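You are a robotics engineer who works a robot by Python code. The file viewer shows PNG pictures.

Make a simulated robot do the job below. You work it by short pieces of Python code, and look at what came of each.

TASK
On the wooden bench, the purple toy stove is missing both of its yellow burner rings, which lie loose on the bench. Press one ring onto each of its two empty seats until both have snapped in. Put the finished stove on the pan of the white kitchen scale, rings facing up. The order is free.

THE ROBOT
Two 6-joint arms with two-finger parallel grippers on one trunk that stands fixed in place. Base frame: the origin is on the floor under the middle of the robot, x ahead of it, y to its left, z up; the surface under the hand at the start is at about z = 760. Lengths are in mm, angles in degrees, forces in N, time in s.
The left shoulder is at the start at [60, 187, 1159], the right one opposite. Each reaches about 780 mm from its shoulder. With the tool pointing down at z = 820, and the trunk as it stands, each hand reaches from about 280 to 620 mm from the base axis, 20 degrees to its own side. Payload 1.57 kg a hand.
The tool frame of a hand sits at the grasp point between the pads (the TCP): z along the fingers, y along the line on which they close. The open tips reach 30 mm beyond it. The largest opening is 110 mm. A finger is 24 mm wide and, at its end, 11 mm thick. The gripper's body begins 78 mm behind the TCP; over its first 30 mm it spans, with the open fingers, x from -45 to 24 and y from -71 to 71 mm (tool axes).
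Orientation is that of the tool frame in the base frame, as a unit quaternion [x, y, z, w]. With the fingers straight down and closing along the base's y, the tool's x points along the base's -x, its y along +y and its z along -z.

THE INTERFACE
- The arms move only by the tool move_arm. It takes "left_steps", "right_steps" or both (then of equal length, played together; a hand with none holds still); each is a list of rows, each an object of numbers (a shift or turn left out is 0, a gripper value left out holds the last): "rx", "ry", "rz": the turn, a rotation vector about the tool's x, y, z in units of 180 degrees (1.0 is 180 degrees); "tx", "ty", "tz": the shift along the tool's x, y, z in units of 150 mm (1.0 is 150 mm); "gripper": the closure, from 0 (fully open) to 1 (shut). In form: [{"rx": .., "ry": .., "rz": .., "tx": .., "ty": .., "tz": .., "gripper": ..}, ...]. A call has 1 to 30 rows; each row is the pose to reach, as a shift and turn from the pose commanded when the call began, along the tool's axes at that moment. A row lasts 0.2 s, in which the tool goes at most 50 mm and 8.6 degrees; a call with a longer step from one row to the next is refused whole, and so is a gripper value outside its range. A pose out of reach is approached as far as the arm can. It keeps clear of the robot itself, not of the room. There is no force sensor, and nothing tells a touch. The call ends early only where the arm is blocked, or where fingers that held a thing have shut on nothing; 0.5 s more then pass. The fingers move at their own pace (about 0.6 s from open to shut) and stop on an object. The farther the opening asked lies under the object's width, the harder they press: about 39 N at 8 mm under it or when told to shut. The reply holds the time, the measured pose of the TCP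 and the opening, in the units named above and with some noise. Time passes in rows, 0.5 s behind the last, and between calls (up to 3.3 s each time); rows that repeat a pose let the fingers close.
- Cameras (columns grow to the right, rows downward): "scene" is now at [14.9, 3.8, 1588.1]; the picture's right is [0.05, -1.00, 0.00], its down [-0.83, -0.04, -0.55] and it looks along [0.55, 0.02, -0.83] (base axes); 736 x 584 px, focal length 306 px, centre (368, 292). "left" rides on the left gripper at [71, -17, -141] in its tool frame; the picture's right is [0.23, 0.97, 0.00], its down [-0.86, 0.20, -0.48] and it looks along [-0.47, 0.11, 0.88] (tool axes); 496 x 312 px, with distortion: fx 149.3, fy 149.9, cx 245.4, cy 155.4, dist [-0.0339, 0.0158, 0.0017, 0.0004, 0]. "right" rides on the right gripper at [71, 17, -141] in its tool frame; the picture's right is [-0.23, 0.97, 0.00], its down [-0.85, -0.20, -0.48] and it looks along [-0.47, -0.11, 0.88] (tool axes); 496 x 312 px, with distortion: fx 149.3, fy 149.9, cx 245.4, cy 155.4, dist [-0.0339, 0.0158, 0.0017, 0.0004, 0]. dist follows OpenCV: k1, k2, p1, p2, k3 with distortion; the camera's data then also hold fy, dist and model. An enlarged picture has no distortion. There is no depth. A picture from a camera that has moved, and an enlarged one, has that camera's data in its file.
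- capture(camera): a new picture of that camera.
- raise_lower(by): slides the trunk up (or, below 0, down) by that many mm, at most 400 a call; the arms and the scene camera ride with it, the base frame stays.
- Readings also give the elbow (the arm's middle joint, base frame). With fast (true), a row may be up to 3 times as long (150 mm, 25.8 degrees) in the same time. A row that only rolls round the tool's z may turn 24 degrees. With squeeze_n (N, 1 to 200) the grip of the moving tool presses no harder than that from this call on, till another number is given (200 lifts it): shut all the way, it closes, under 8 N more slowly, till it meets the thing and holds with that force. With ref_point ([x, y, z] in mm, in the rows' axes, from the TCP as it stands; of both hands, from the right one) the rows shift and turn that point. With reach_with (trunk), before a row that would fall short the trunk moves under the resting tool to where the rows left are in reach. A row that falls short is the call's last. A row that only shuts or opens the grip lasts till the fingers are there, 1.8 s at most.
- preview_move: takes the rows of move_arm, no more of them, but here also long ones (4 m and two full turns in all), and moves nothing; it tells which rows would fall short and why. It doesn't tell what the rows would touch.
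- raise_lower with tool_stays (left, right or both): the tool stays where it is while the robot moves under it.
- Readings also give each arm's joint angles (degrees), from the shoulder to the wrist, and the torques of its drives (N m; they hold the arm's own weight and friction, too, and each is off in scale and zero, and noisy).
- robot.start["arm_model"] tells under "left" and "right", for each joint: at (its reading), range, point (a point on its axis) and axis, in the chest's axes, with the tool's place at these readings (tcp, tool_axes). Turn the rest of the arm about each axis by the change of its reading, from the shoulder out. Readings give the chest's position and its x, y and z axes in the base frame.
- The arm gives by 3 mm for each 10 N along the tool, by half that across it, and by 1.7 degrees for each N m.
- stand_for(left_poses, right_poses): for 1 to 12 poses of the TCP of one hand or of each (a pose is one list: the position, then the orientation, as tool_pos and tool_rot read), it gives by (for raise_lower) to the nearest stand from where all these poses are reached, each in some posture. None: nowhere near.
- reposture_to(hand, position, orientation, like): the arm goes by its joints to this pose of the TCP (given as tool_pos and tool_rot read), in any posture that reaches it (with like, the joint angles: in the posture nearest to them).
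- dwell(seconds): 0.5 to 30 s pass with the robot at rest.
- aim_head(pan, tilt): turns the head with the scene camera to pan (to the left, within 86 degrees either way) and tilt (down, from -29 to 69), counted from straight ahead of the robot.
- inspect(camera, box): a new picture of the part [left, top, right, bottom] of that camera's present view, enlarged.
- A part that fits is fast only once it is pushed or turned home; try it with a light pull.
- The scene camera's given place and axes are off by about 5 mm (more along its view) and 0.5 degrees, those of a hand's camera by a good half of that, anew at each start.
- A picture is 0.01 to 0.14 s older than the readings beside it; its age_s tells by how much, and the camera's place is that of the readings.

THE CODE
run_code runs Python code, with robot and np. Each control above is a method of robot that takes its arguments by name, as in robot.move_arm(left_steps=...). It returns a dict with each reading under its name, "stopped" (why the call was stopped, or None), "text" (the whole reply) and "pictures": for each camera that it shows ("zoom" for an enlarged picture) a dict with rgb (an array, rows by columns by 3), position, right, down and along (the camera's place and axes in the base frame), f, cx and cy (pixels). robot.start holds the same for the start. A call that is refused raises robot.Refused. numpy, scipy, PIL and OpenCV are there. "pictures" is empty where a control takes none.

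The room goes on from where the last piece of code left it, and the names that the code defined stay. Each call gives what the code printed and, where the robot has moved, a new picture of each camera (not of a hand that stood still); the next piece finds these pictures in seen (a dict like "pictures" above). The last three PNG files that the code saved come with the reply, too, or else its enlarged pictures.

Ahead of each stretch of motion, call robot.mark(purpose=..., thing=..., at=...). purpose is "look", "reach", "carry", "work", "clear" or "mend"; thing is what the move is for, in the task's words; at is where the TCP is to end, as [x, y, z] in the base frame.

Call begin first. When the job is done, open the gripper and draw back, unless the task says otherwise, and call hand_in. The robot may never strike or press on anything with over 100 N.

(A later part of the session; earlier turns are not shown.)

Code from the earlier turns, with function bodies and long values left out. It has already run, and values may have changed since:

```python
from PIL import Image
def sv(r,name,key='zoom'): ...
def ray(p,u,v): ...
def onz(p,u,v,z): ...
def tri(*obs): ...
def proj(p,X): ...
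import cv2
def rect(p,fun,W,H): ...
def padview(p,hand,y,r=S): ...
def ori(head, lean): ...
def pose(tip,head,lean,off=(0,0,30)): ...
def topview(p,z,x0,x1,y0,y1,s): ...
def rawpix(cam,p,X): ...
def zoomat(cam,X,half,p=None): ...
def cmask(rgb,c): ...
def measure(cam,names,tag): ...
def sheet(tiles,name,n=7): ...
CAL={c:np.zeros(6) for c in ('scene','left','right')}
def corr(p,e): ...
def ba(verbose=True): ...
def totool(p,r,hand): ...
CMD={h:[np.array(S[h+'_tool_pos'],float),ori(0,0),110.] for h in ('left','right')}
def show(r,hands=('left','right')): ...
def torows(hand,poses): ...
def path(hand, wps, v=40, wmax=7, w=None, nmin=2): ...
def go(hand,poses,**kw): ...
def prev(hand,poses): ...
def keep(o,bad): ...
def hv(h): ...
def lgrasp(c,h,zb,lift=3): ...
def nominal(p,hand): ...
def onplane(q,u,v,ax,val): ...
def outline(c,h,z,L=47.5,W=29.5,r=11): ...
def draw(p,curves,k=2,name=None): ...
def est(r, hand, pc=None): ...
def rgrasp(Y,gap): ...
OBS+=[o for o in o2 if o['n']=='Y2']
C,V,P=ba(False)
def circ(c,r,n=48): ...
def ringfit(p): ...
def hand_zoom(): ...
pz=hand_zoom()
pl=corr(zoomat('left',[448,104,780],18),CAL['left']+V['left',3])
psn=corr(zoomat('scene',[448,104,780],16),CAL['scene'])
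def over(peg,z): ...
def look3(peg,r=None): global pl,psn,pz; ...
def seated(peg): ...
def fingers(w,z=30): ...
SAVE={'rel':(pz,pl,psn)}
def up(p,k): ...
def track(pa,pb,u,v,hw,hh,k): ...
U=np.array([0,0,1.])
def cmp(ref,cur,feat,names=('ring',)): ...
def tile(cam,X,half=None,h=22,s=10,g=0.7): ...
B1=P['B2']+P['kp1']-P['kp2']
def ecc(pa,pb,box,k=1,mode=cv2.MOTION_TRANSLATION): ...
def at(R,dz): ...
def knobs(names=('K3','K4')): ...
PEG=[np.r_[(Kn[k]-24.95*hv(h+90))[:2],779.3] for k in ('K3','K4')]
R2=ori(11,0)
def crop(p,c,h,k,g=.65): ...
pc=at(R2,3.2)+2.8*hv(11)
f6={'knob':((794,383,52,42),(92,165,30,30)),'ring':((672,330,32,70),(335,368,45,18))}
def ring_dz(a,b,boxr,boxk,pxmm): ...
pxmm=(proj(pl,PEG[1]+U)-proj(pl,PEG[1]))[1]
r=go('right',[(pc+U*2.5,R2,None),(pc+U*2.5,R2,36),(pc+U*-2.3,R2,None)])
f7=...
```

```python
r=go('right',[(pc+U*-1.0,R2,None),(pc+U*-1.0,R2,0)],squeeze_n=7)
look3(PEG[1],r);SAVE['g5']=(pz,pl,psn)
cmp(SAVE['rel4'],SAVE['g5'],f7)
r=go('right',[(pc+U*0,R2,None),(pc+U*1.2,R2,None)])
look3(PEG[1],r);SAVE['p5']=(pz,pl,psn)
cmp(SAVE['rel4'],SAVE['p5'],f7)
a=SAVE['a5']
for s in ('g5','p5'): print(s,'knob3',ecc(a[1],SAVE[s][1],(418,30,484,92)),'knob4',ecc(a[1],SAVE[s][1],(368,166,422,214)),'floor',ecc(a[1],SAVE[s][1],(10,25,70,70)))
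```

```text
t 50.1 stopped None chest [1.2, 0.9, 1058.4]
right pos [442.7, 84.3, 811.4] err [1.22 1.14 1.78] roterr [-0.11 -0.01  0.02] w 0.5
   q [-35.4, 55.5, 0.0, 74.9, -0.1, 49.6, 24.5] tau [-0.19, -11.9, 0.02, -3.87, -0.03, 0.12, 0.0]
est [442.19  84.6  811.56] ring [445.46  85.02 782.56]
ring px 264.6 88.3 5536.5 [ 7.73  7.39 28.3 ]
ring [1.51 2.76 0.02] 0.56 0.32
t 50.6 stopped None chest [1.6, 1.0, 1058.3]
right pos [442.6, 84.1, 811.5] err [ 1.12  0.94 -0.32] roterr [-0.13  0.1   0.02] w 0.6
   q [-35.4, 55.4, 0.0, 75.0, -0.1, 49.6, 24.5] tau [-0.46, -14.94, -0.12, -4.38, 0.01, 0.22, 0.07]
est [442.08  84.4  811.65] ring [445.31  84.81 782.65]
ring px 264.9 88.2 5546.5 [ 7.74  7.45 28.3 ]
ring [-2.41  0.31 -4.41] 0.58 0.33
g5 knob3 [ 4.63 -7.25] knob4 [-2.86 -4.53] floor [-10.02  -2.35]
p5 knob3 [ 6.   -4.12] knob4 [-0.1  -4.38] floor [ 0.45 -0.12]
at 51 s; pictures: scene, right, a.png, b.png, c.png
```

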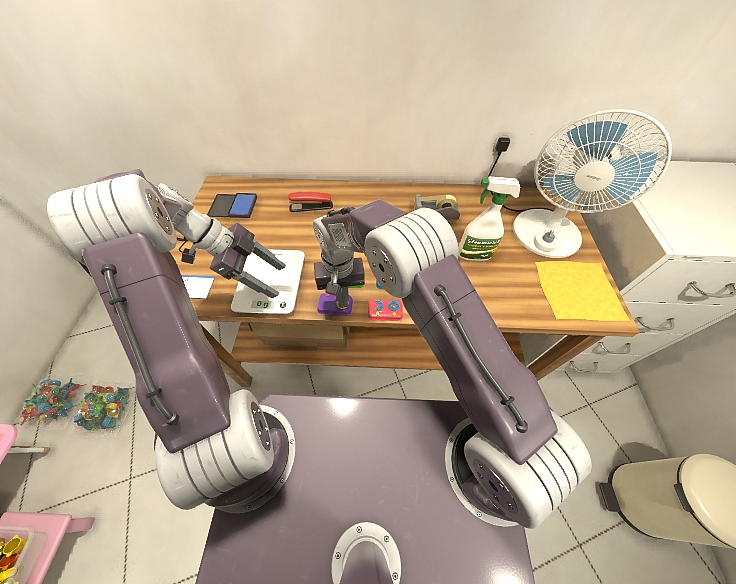

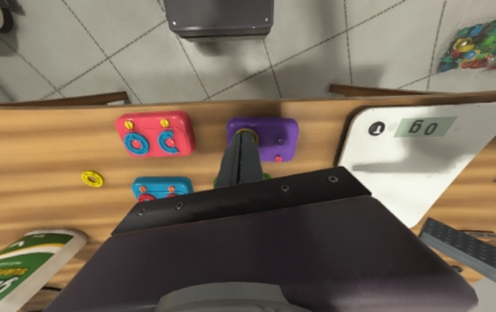

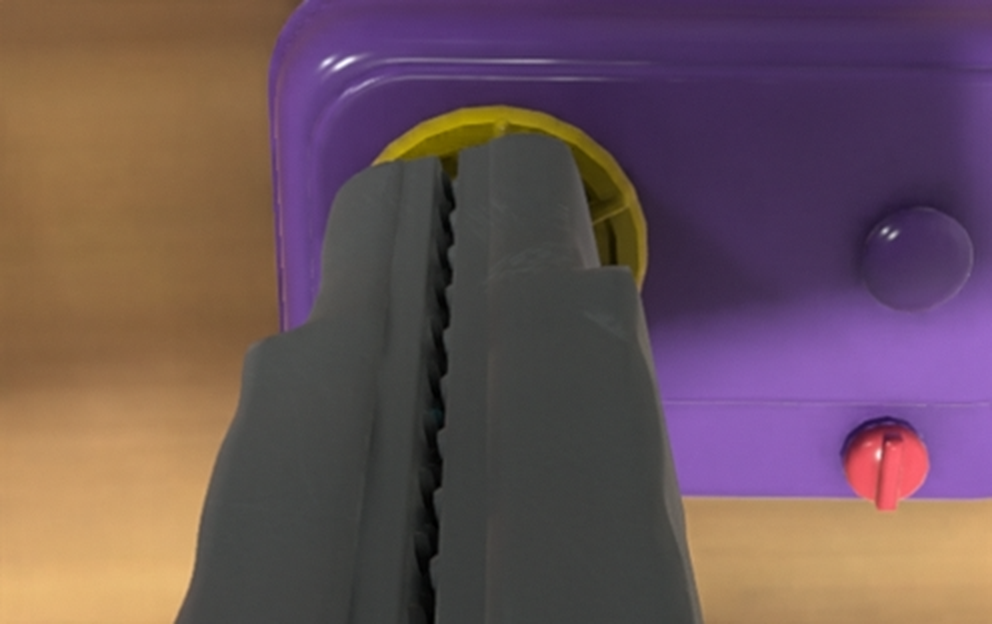

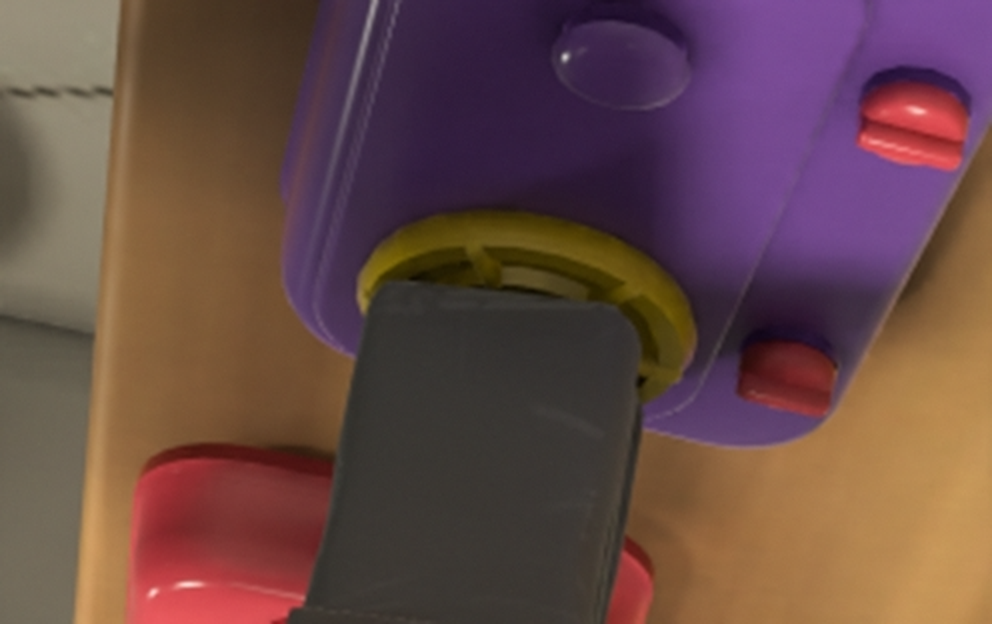

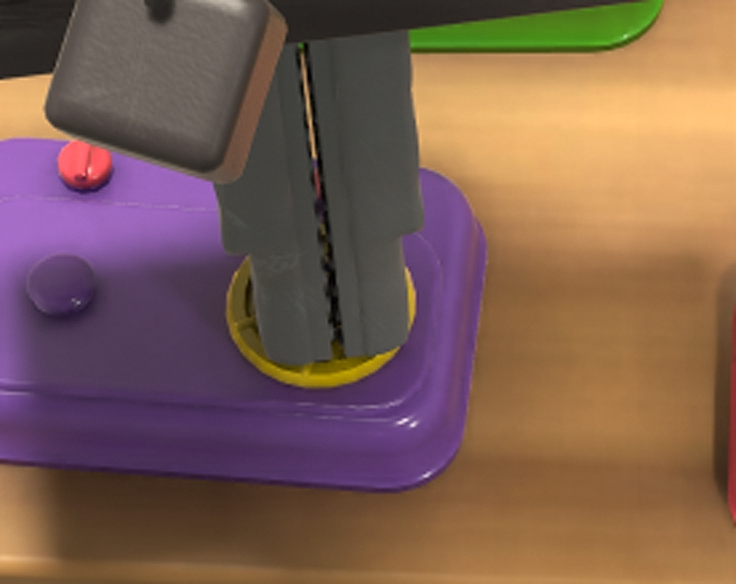

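```python
robot.mark(purpose='mend',thing='yellow burner ring',at=[float(x) for x in pc+U*4])
pc2=pc+[-0.8,1.8,0]
r=go('right',[(pc+U*3.5,R2,None),(pc2+U*4,R2,37)],squeeze_n=40)
look3(PEG[1],r);SAVE['a6']=(pz,pl,psn)
tl=[crop(SAVE[s][0],c,85,500) for s,c in (('rel4',(242,142)),('a5',(238,136)),('a6',(242,128)))]+[crop(SAVE[s][2],c,110,500) for s,c in (('rel4',(333,298)),('a5',(335,302)),('a6',(322,302)))]
sheet(tl,'sheet.png',3)
```

```text
t 51.5 stopped None chest [1.7, 1.0, 1058.4]
right pos [441.7, 85.1, 813.9] err [ 1.02  0.14 -0.72] roterr [0.11 0.01 0.02] w 36.6
   q [-35.5, 55.1, 0.0, 74.8, 0.2, 50.1, 24.4] tau [-0.13, -14.52, 0.04, -4.25, 0.08, 0.06, -0.02]
est [441.93  84.9  814.07] ring [445.18  85.39 785.07]
ring px 238.5 119.3 15513.0 [ 2.41  0.79 28.3 ]
at 52 s; pictures: scene, right, b.png, c.png, sheet.png
```

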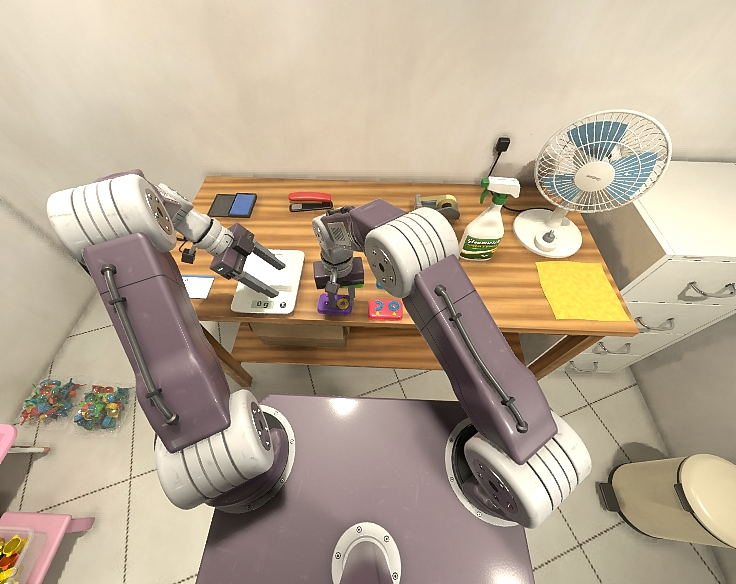

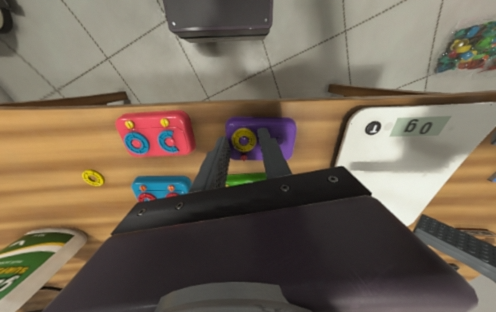

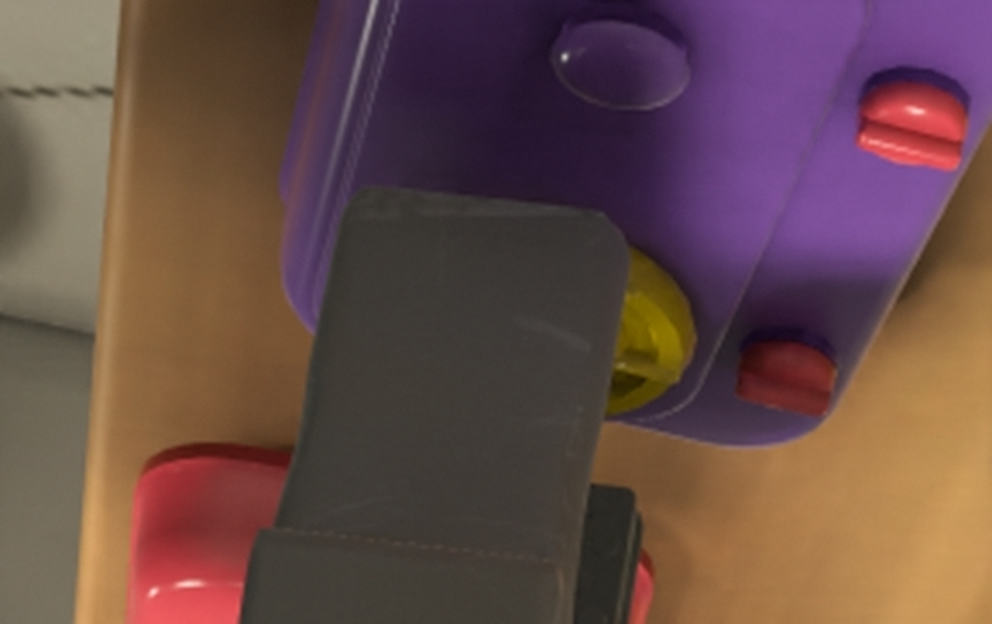

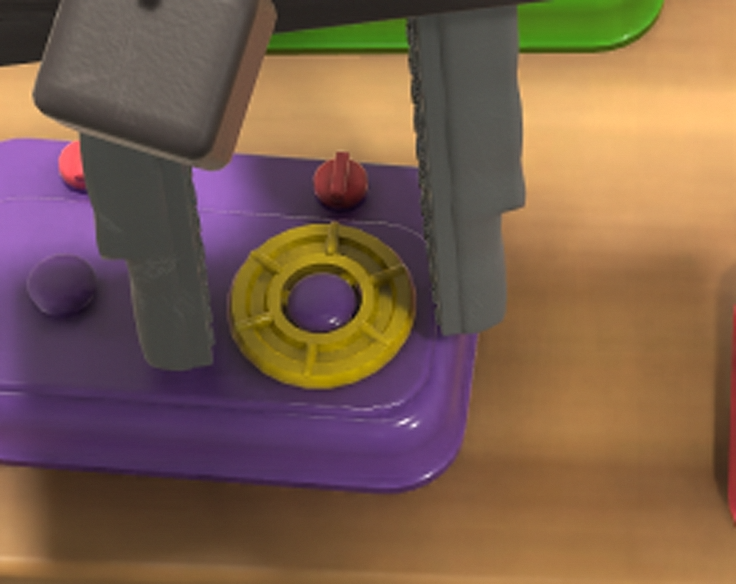

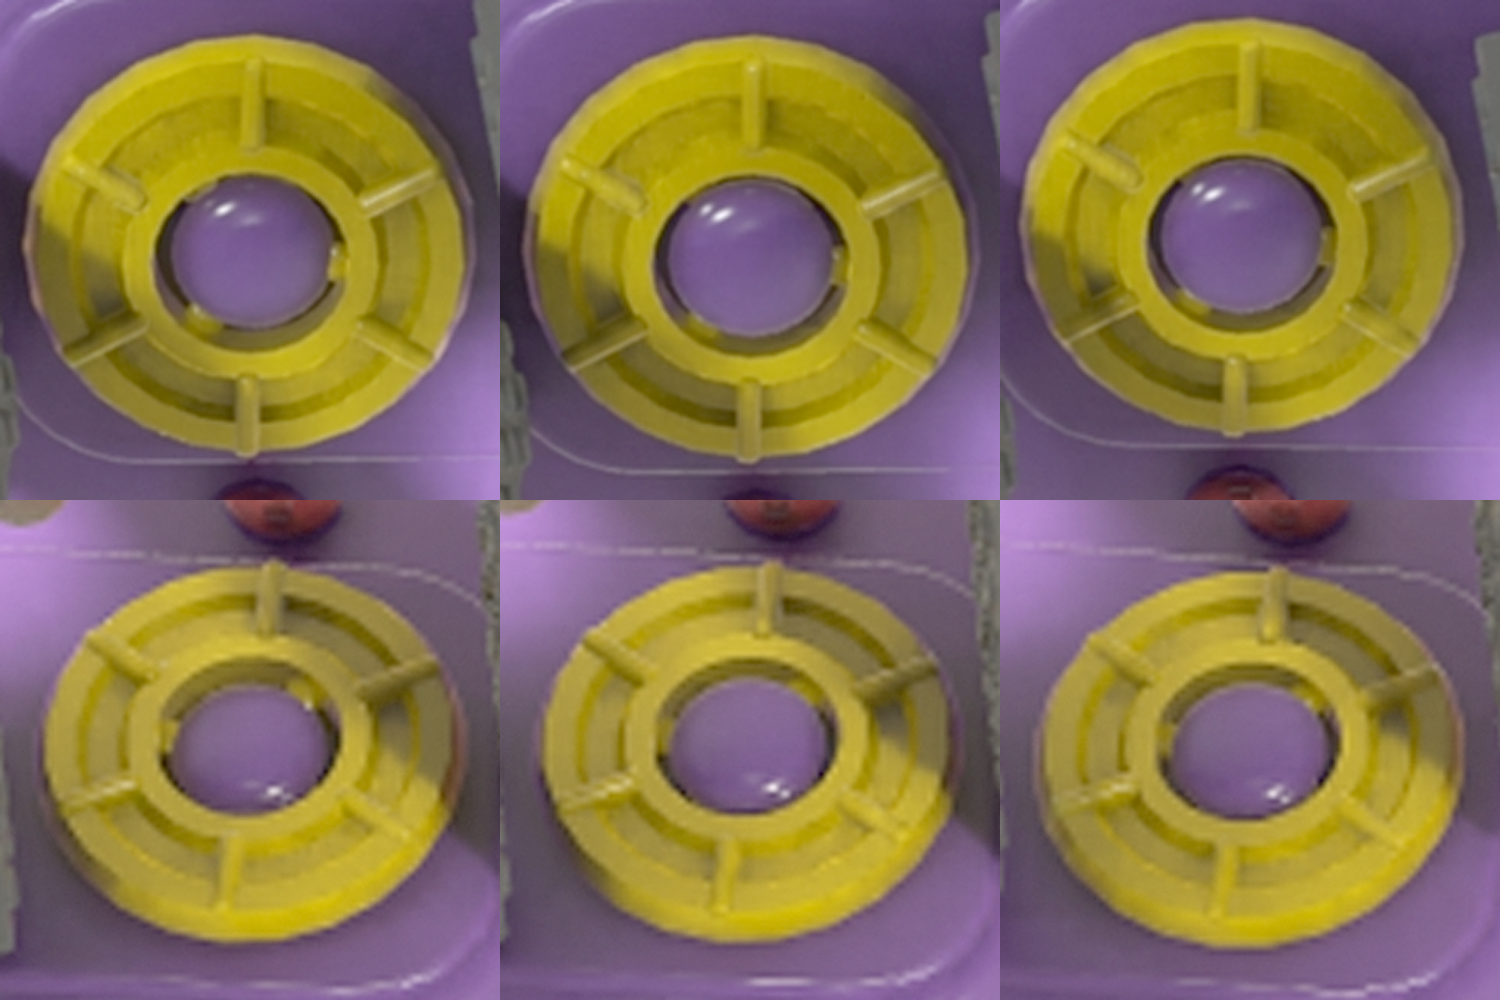

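```python
robot.mark(purpose='work',thing='yellow burner ring',at=[float(x) for x in pc2])
r=go('right',[(pc2+U*0,R2,None),(pc2+U*-2.5,R2,None),(pc2+U*-2.5,R2,None),(pc2+U*-2.5,R2,26.5)])
look3(PEG[1],r);SAVE['g6']=(pz,pl,psn)
```

```text
t 53.0 stopped None chest [1.7, 1.0, 1058.4]
right pos [440.5, 83.7, 807.7] err [-0.18 -1.26 -0.42] roterr [-0.03  0.34 -0.09] w 29.8
   q [-35.5, 55.9, 0.0, 74.9, 0.1, 49.4, 24.4] tau [-0.03, -14.21, 0.04, -4.92, 0.03, 0.15, 0.0]
est [439.98  84.2  808.52] ring [443.07  84.62 779.5 ]
ring px 238.4 135.9 16085.0 [-1.16 -0.08 28.3 ]
at 53 s; pictures: scene, right, a.png, b.png, c.png
```

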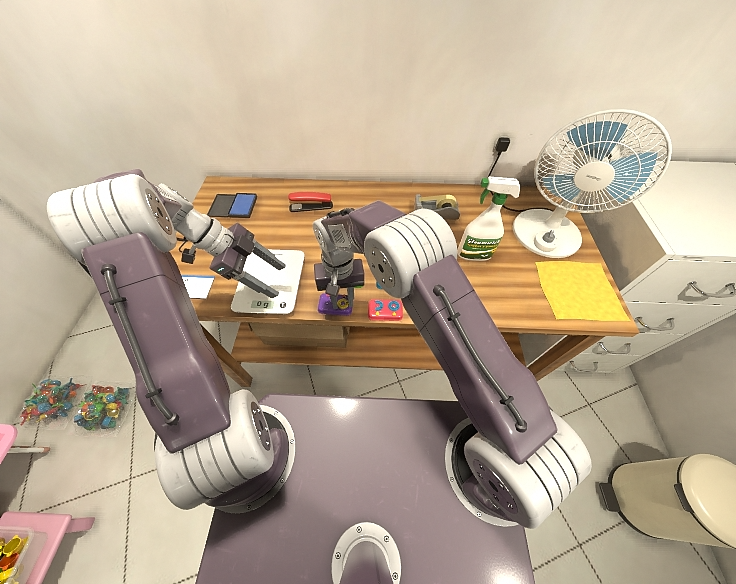

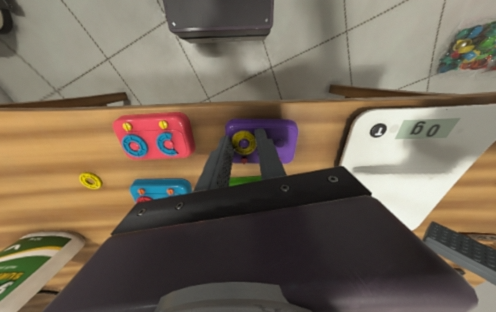

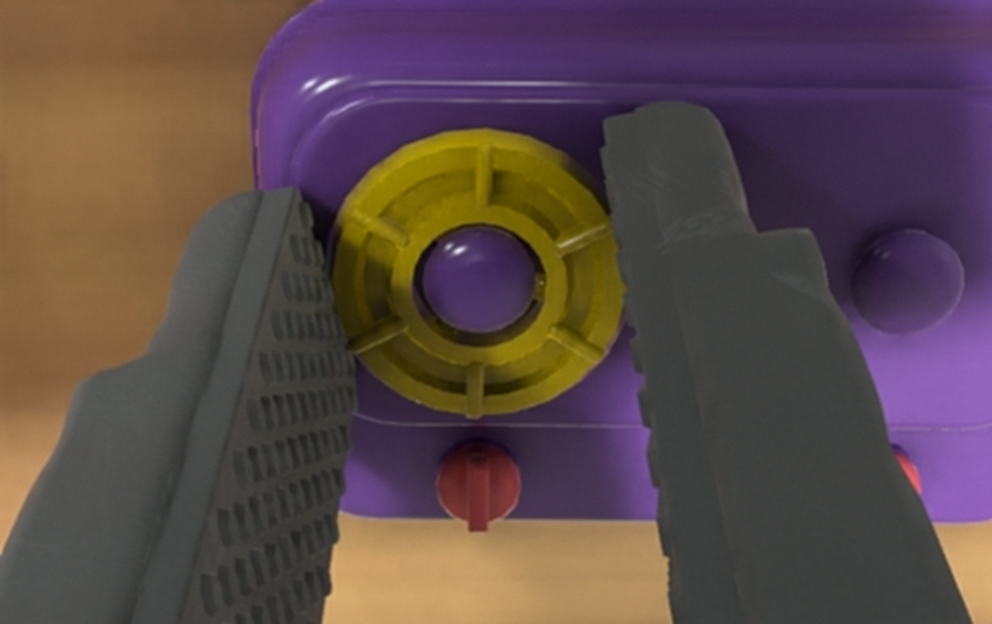

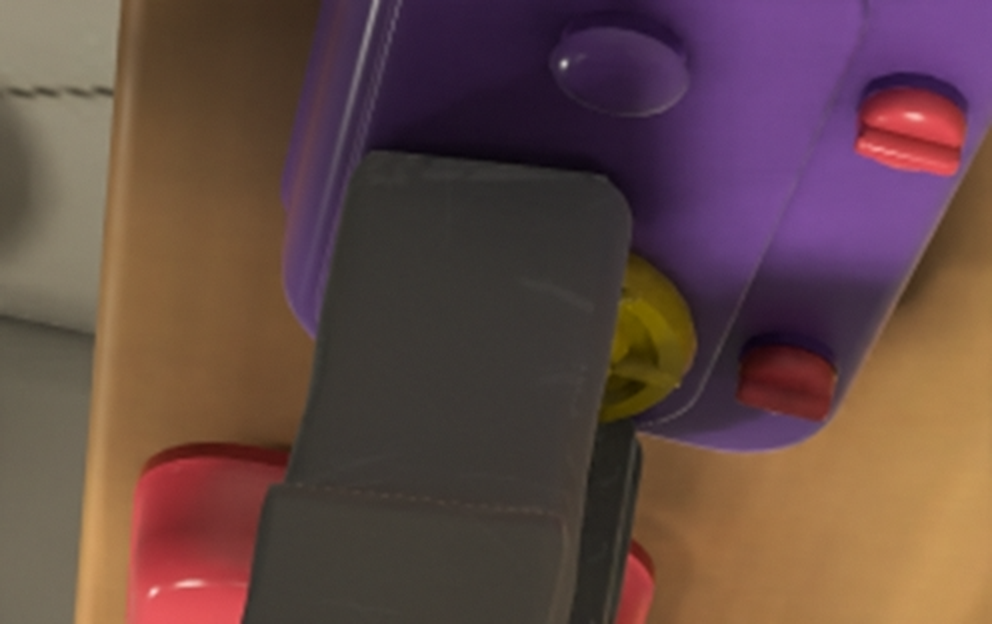

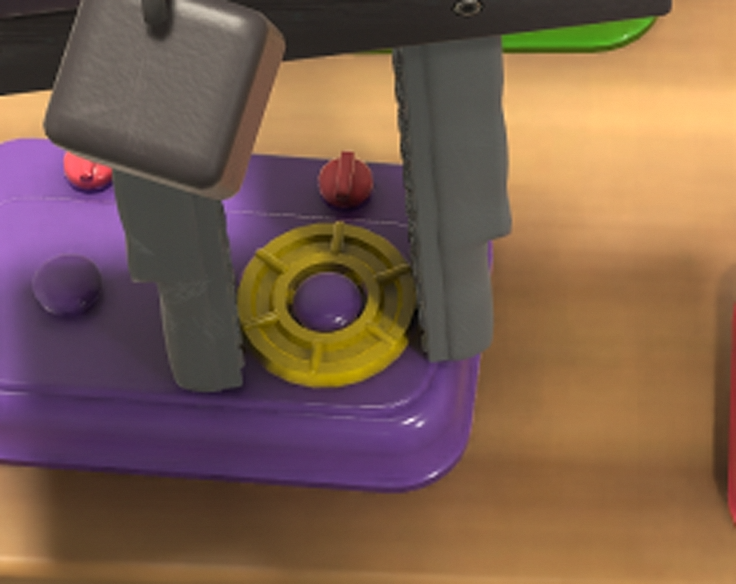

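```python
r=go('right',[(pc2+U*-1.5,R2,None),(pc2+U*-0.3,R2,None)])
look3(PEG[1],r);SAVE['p6']=(pz,pl,psn)
f8={'knob':((787,380,52,42),(345,180,30,28)),'ring':((665,340,32,75),(328,303,70,70)),'finger':((590,192,50,35),(456,345,38,22))}
cmp(SAVE['g6'],SAVE['p6'],f8,('ring','finger'))
cmp(SAVE['g6'],SAVE['a5'],f8);cmp(SAVE['g6'],SAVE['rel4'],f8)
a=SAVE['g6']
for s in ('p6',): print(s,'knob3',ecc(a[1],SAVE[s][1],(424,34,488,92)),'knob4',ecc(a[1],SAVE[s][1],(368,166,422,214)),'floor',ecc(a[1],SAVE[s][1],(10,25,70,70)))
```

```text
t 53.8 stopped None chest [1.7, 0.9, 1058.4]
right pos [442.2, 85.6, 810.2] err [ 1.52  0.64 -0.12] roterr [-0.03  0.34 -0.09] w 29.8
   q [-35.5, 55.9, 0.0, 74.3, 0.1, 50.0, 24.4] tau [-0.3, -14.78, 0.15, -4.94, 0.06, 0.23, -0.05]
est [442.09  85.87 810.23] ring [445.17  86.3  781.21]
ring px 238.4 135.9 16058.5 [-1.16 -0.07 28.3 ]
ring [-0.    0.    0.09] 0.99 0.99
finger [-0.01 -0.02  0.08] 0.98 0.98
ring [-0.05 -0.68  0.08] 0.93 0.93
ring [-0.35 -0.77  1.22] 0.91 0.93
p6 knob3 [ 5.82 10.01] knob4 [4.94 9.55] floor [0.09 0.01]
at 54 s; pictures: scene, a.png, b.png, c.png
```

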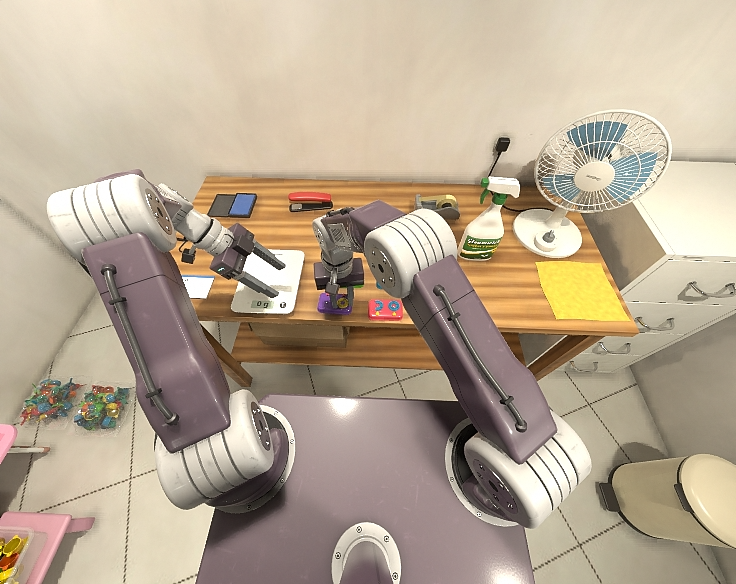

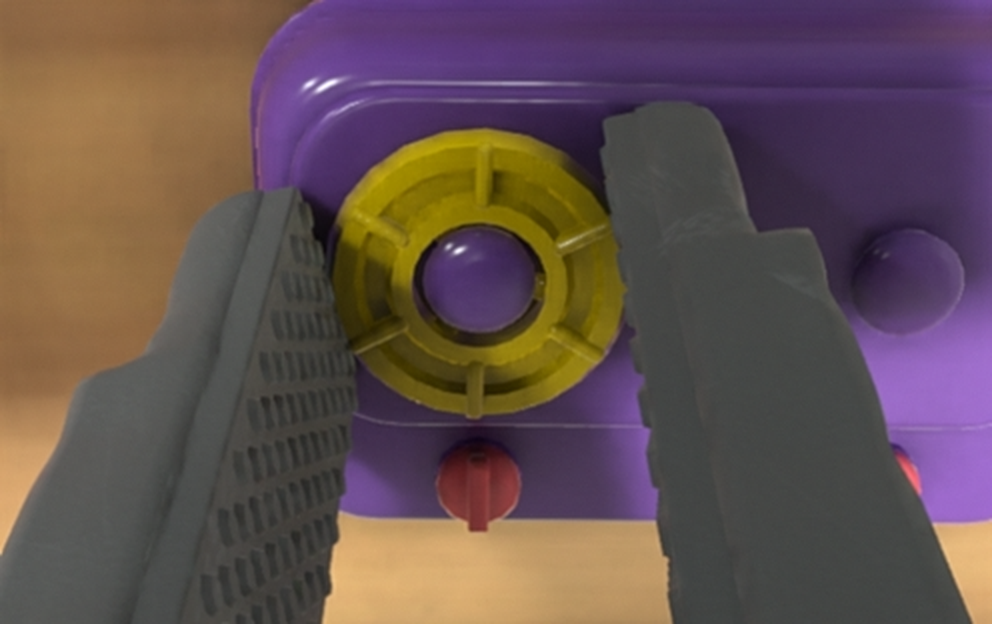

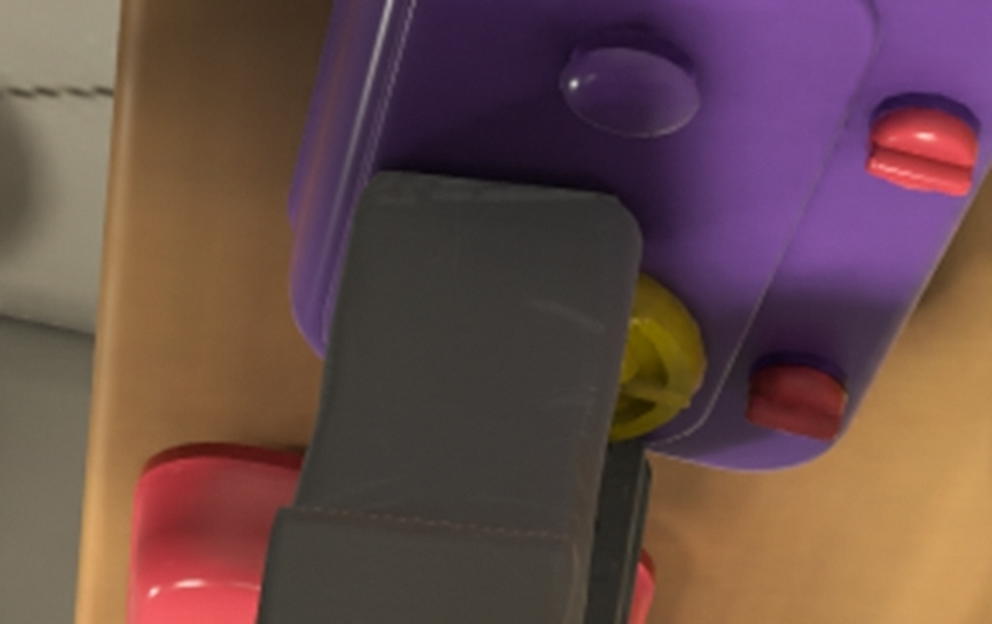

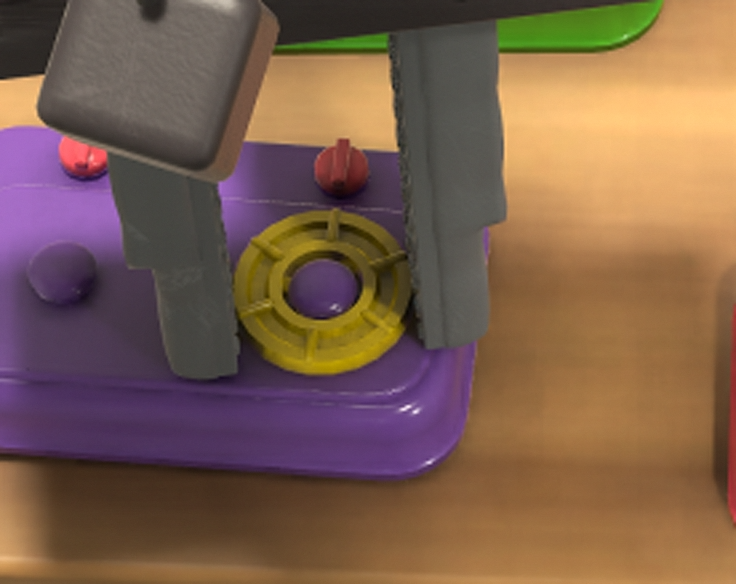

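```python
def radial(p,X,h=11,s=20,g=.7):
    d=np.array(X)-p['position'];a=np.r_[d[:2],0]/np.linalg.norm(d[:2]);b=np.cross(a,U)
    n=2*h*s
    im=rect(p,lambda u,v:X+((n/2-v)/s)[...,None]*a+((u-n/2)/s)[...,None]*b,n,n)
    im=(255*(im/255.)**g).astype(np.uint8)
    cv2.putText(im,'%.0f'%np.degrees(np.arctan2(np.linalg.norm(d[:2]),-d[2])),(5,25),0,.8,(0,0,0),2)
    return im
Xs=onz(psn,324,288,782.7);pr=corr(pz,CAL['right']);Xr=onz(pr,239,142,782.7)
tl=[radial(psn,Xs)]
pb=corr(zoomat('scene',B1,14),CAL['scene']);tl.append(radial(pb,B1+U*1.9))
o=[o for o in OBS if (o['n'],o['cam'],o['tag'])==('B2','scene',3)][0];tl.append(radial(corr(o['p'],CAL['scene']),P['B2']+U*1.9))
p=SAVE['rel'][2];tl.append(radial(p,onz(p,338,290,780.6)))
tl.append(radial(pr,Xr))
for k in (('R2','right',0),('B2','right',0)):
    o=[o for o in OBS if (o['n'],o['cam'],o['tag'])==k][0];tl.append(radial(corr(o['p'],CAL['right']+V['right',0]),P[k[0]]+U*1.9))
p=corr(SAVE['rel'][0],CAL['right']);tl.append(radial(p,onz(p,242,143.3,780.6)))
sheet(tl,'sheet.png',4)
```

```text
at 54 s; pictures: sheet.png
```

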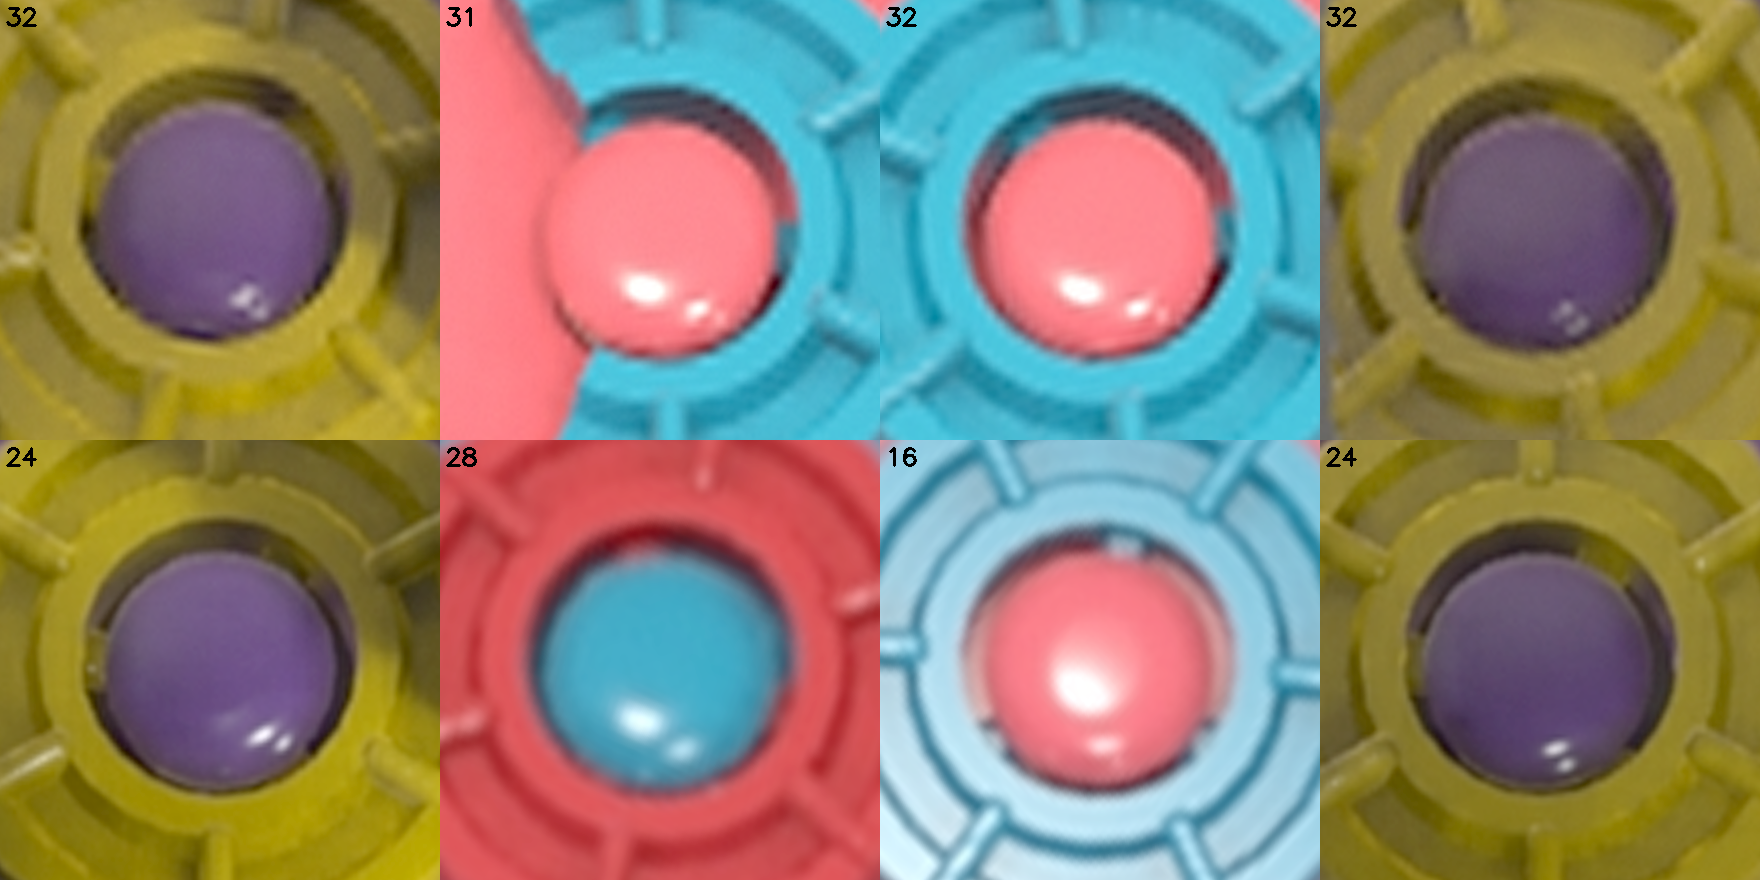

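```python
robot.mark(purpose='clear',thing='yellow burner ring',at=[float(x) for x in pc2+U*-2.5])
r=go('right',[(pc2+U*-2.5,R2,None),(pc2+U*-2.5,R2,None),(pc2+U*-2.5,R2,41)])
R3=ori(72,0);Y=P['Y1'];g=np.array([Y[0]-1.0,Y[1]-0.9,791.0])
robot.mark(purpose='reach',thing='second yellow burner ring',at=[float(x) for x in g])
p0=CMD['right'][0]
ps=path('right',[(p0+[0,-4,20],ori(12,0)),(np.array([472,-40,842]),ori(42,0)),(g+[-3,12,32],ori(70,0)),(g+U*8,R3)],v=36,wmax=7.3)
r=go('right',ps)
pe,Re=est(r,'right');print(pe)
pz=hand_zoom();q=corr(nominal(pz,'right'),CAL['right'])
u,v,A=ringfit(pz);print(u,v,A,onplane(q,u,v,2,pe[2]-761.7))
draw(pz,[],name='a.png');
pl=corr(zoomat('left',[448,104,780],18),CAL['left']+V['left',3]);psn=corr(zoomat('scene',[448,104,780],16),CAL['scene'])
Image.fromarray(np.hstack([draw(pl,[])[:584],draw(psn,[],1)])).save('b.png')
Kn=knobs();a=Kn['K4']-Kn['K3'];h=np.degrees(np.arctan2(a[1],a[0]));print(h)
PEG=[np.r_[(Kn[k]-24.95*hv(h+90))[:2],779.3] for k in ('K3','K4')];print(PEG)
```

```text
t 54.6 stopped None chest [1.7, 1.0, 1058.4]
right pos [442.9, 84.2, 808.2] err [ 2.22 -0.76  0.08] roterr [-0.26  0.32  0.02] w 40.6
   q [-35.4, 56.1, 0.0, 74.2, 0.1, 50.0, 24.4] tau [-0.23, -14.89, 0.24, -4.76, 0.06, 0.14, 0.01]
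t 57.7 stopped None chest [1.5, 1.3, 1057.6]
right pos [507.3, -161.6, 799.0] err [ 1.62 -0.06  0.  ] roterr [ 0.08  0.48 -0.07] w 40.6
   q [-3.1, 53.3, 0.0, 83.0, 0.3, 44.0, -69.2] tau [-0.29, -14.19, 0.25, -3.83, 0.0, 0.04, 0.01]
[ 506.59 -161.91  799.  ]
238.4486508898386 119.65054963747315 15677.0 [-1.32 -0.17 37.3 ]
K3 [471.41 128.24 778.17] [471.44 129.57 778.17]
K4 [469.47  84.24 778.17] [469.65  85.47 778.17]
-92.51850373956671
[array([446.48, 129.34, 779.3 ]), array([444.54,  85.33, 779.3 ])]
at 58 s; pictures: scene, right, a.png, b.png
```

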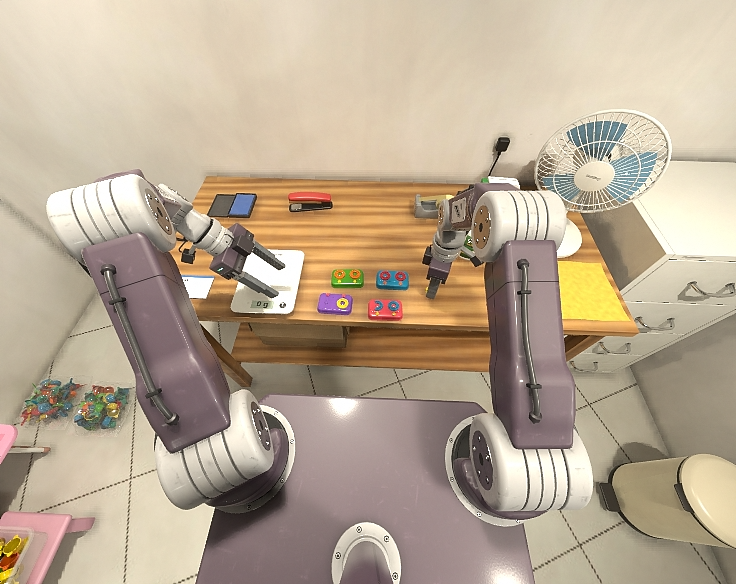

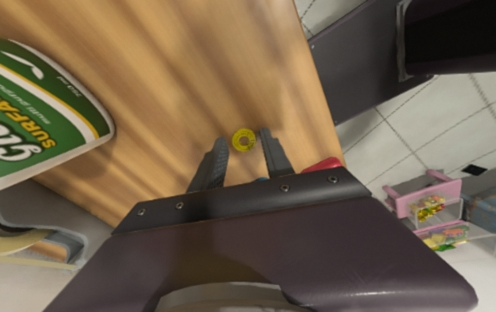

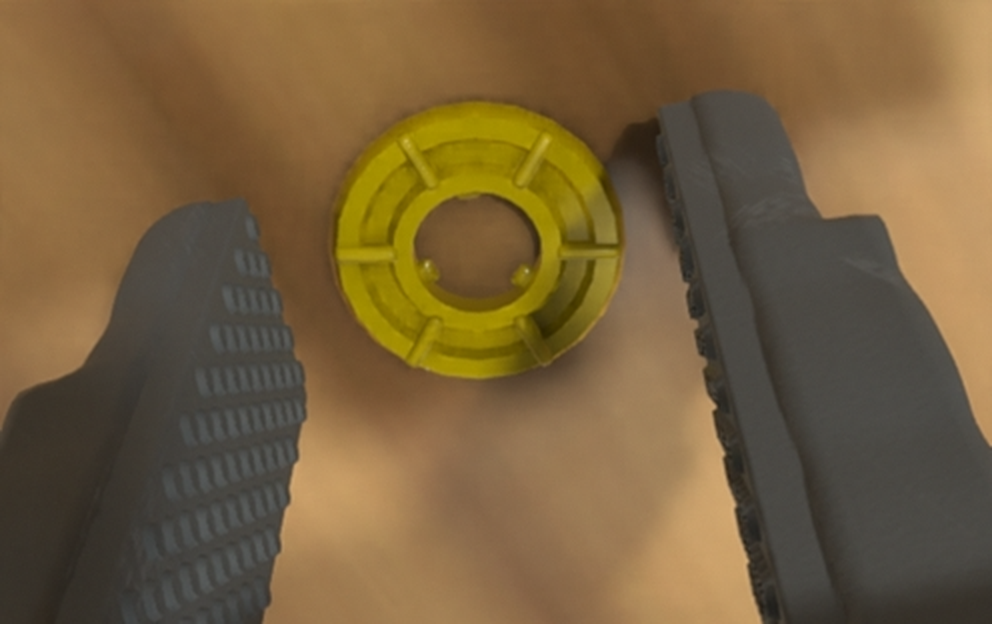

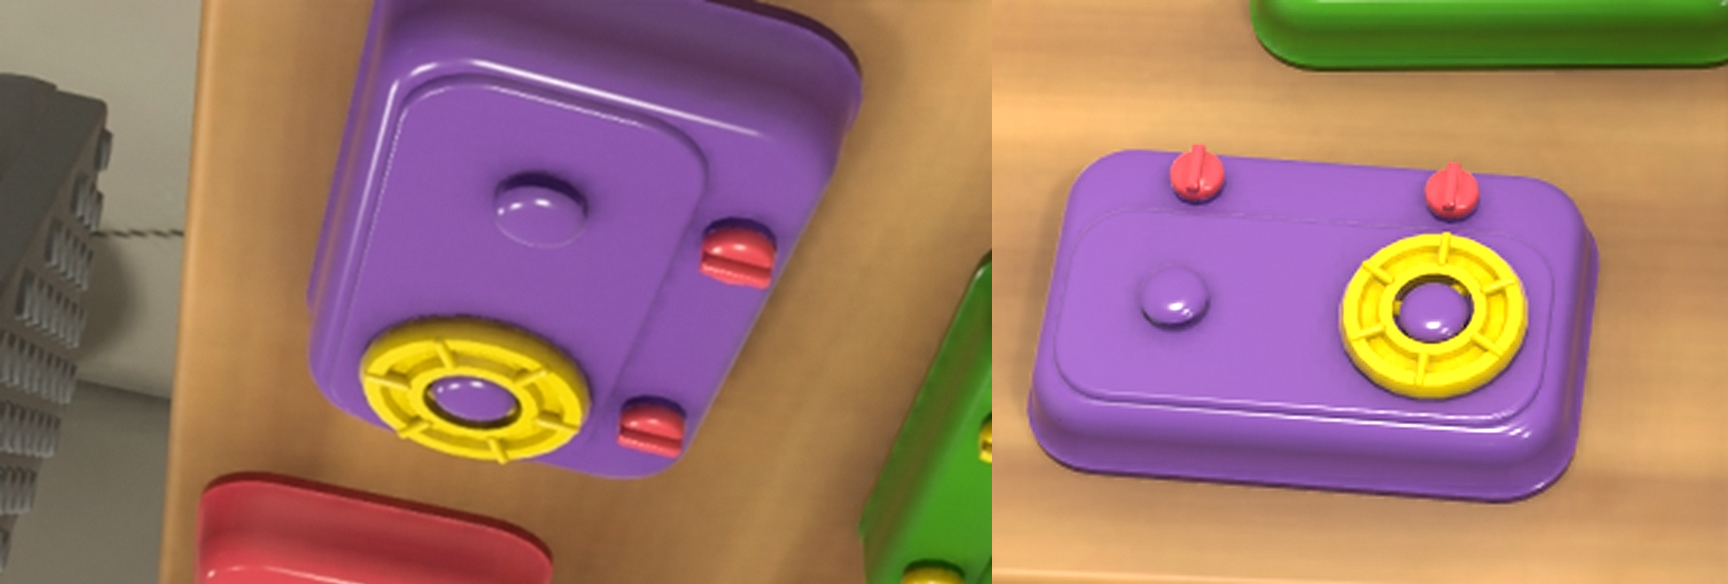

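```python
tg=CMD['right'][0]+R3.apply([-1.0,-0.1,8.7])
r=go('right',[((tg+CMD['right'][0])/2-U*1,R3,None),(tg,R3,None)])
pe,Re=est(r,'right');print(pe)
pz=hand_zoom();q=corr(nominal(pz,'right'),CAL['right'])
u,v,A=ringfit(pz);print(u,v,A,onplane(q,u,v,2,pe[2]-761.7))
draw(pz,[],name='a.png');
pz2=zoomat('scene',P['Y1']+[0,0,5],16);draw(pz2,[],1,name='b.png');
pz3=zoomat('left',P['Y1']+[0,0,5],12);draw(pz3,[],2,name='c.png');
```

```text
t 58.5 stopped None chest [1.6, 1.4, 1057.6]
right pos [505.8, -160.8, 791.1] err [-0.28 -0.18  0.8 ] roterr [-0.02  0.41 -0.07] w 40.6
   q [-3.3, 54.5, 0.0, 82.8, 0.3, 43.0, -68.9] tau [0.24, -14.58, 0.31, -4.12, 0.06, 0.06, -0.02]
[ 506.68 -160.61  790.82]
235.70100155667166 127.231601413732 17023.5 [ 0.5  -0.26 29.12]
at 58 s; pictures: scene, right, a.png, b.png, c.png
```

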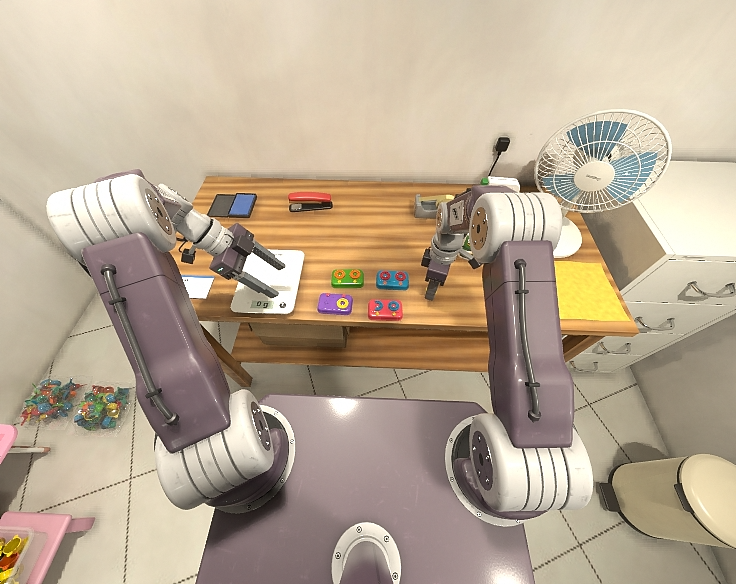

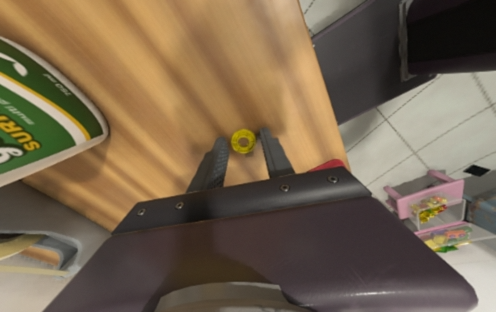

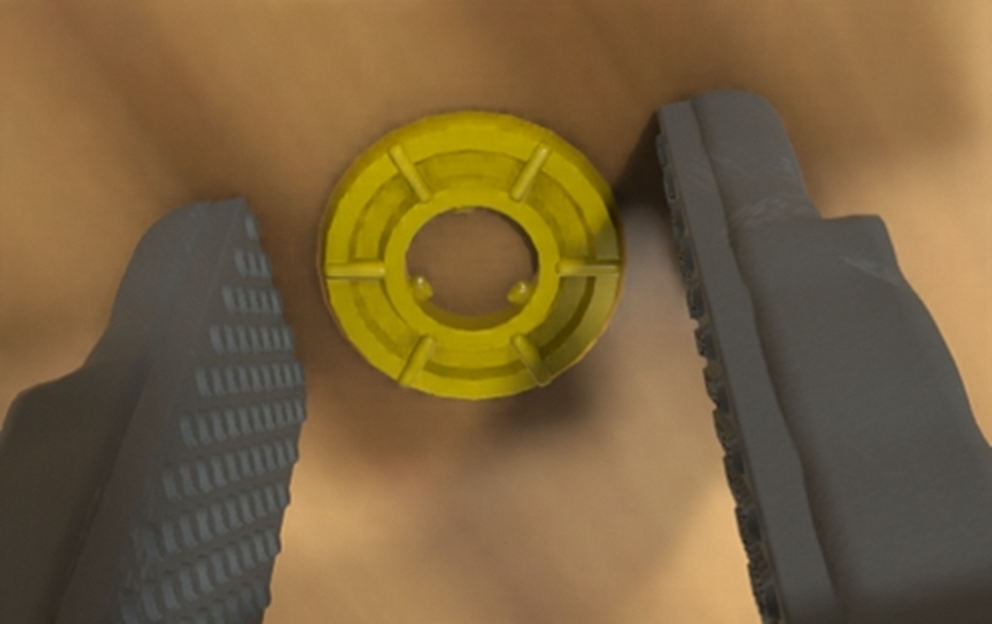

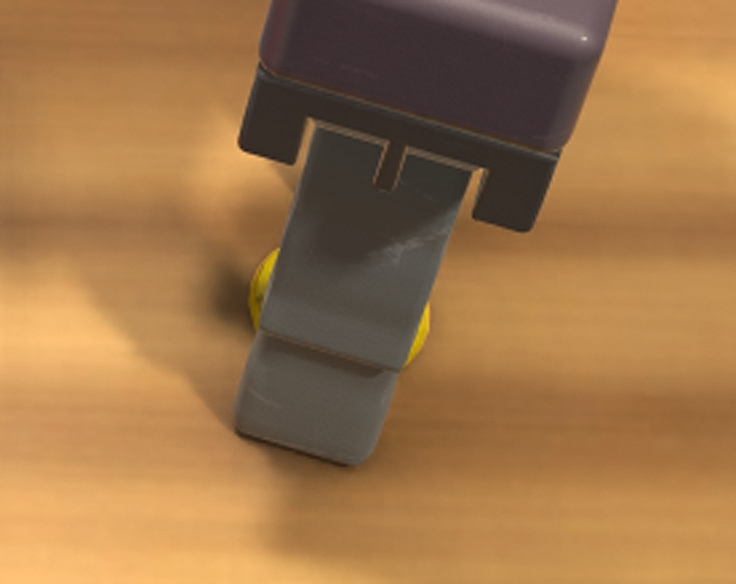

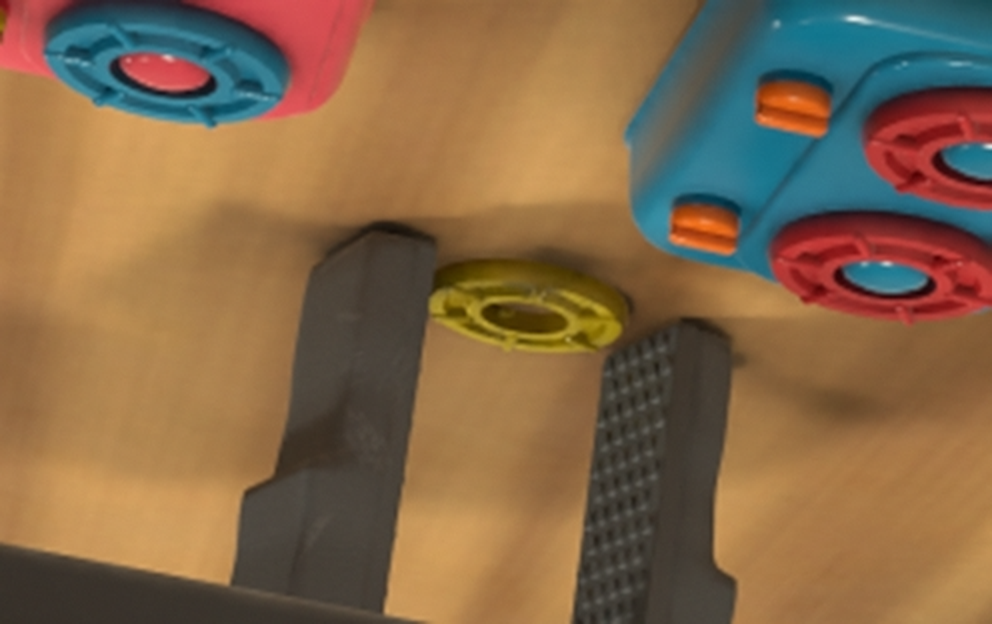

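```python
r=go('right',[(CMD['right'][0].copy(),R3,24)])
pe,Re=est(r,'right');print(pe)
pz=hand_zoom();q=corr(nominal(pz,'right'),CAL['right'])
u,v,A=ringfit(pz);print(u,v,A,onplane(q,u,v,2,29))
draw(pz,[],name='a.png');
pz3=zoomat('left',P['Y1']+[0,0,5],12);draw(pz3,[],2,name='c.png');
```

```text
t 59.5 stopped None chest [1.5, 1.4, 1057.6]
right pos [505.5, -160.9, 791.3] err [-0.58 -0.28  1.  ] roterr [0.09 0.07 0.02] w 29.6
   q [-3.4, 54.3, 0.0, 83.1, 0.2, 42.7, -68.8] tau [0.07, -13.69, 0.35, -4.19, 0.05, 0.15, -0.01]
[ 506.41 -160.44  791.58]
236.21414555571826 130.3267340264558 17072.5 [-0.15 -0.3  29.  ]
at 60 s; pictures: scene, right, a.png, c.png
```

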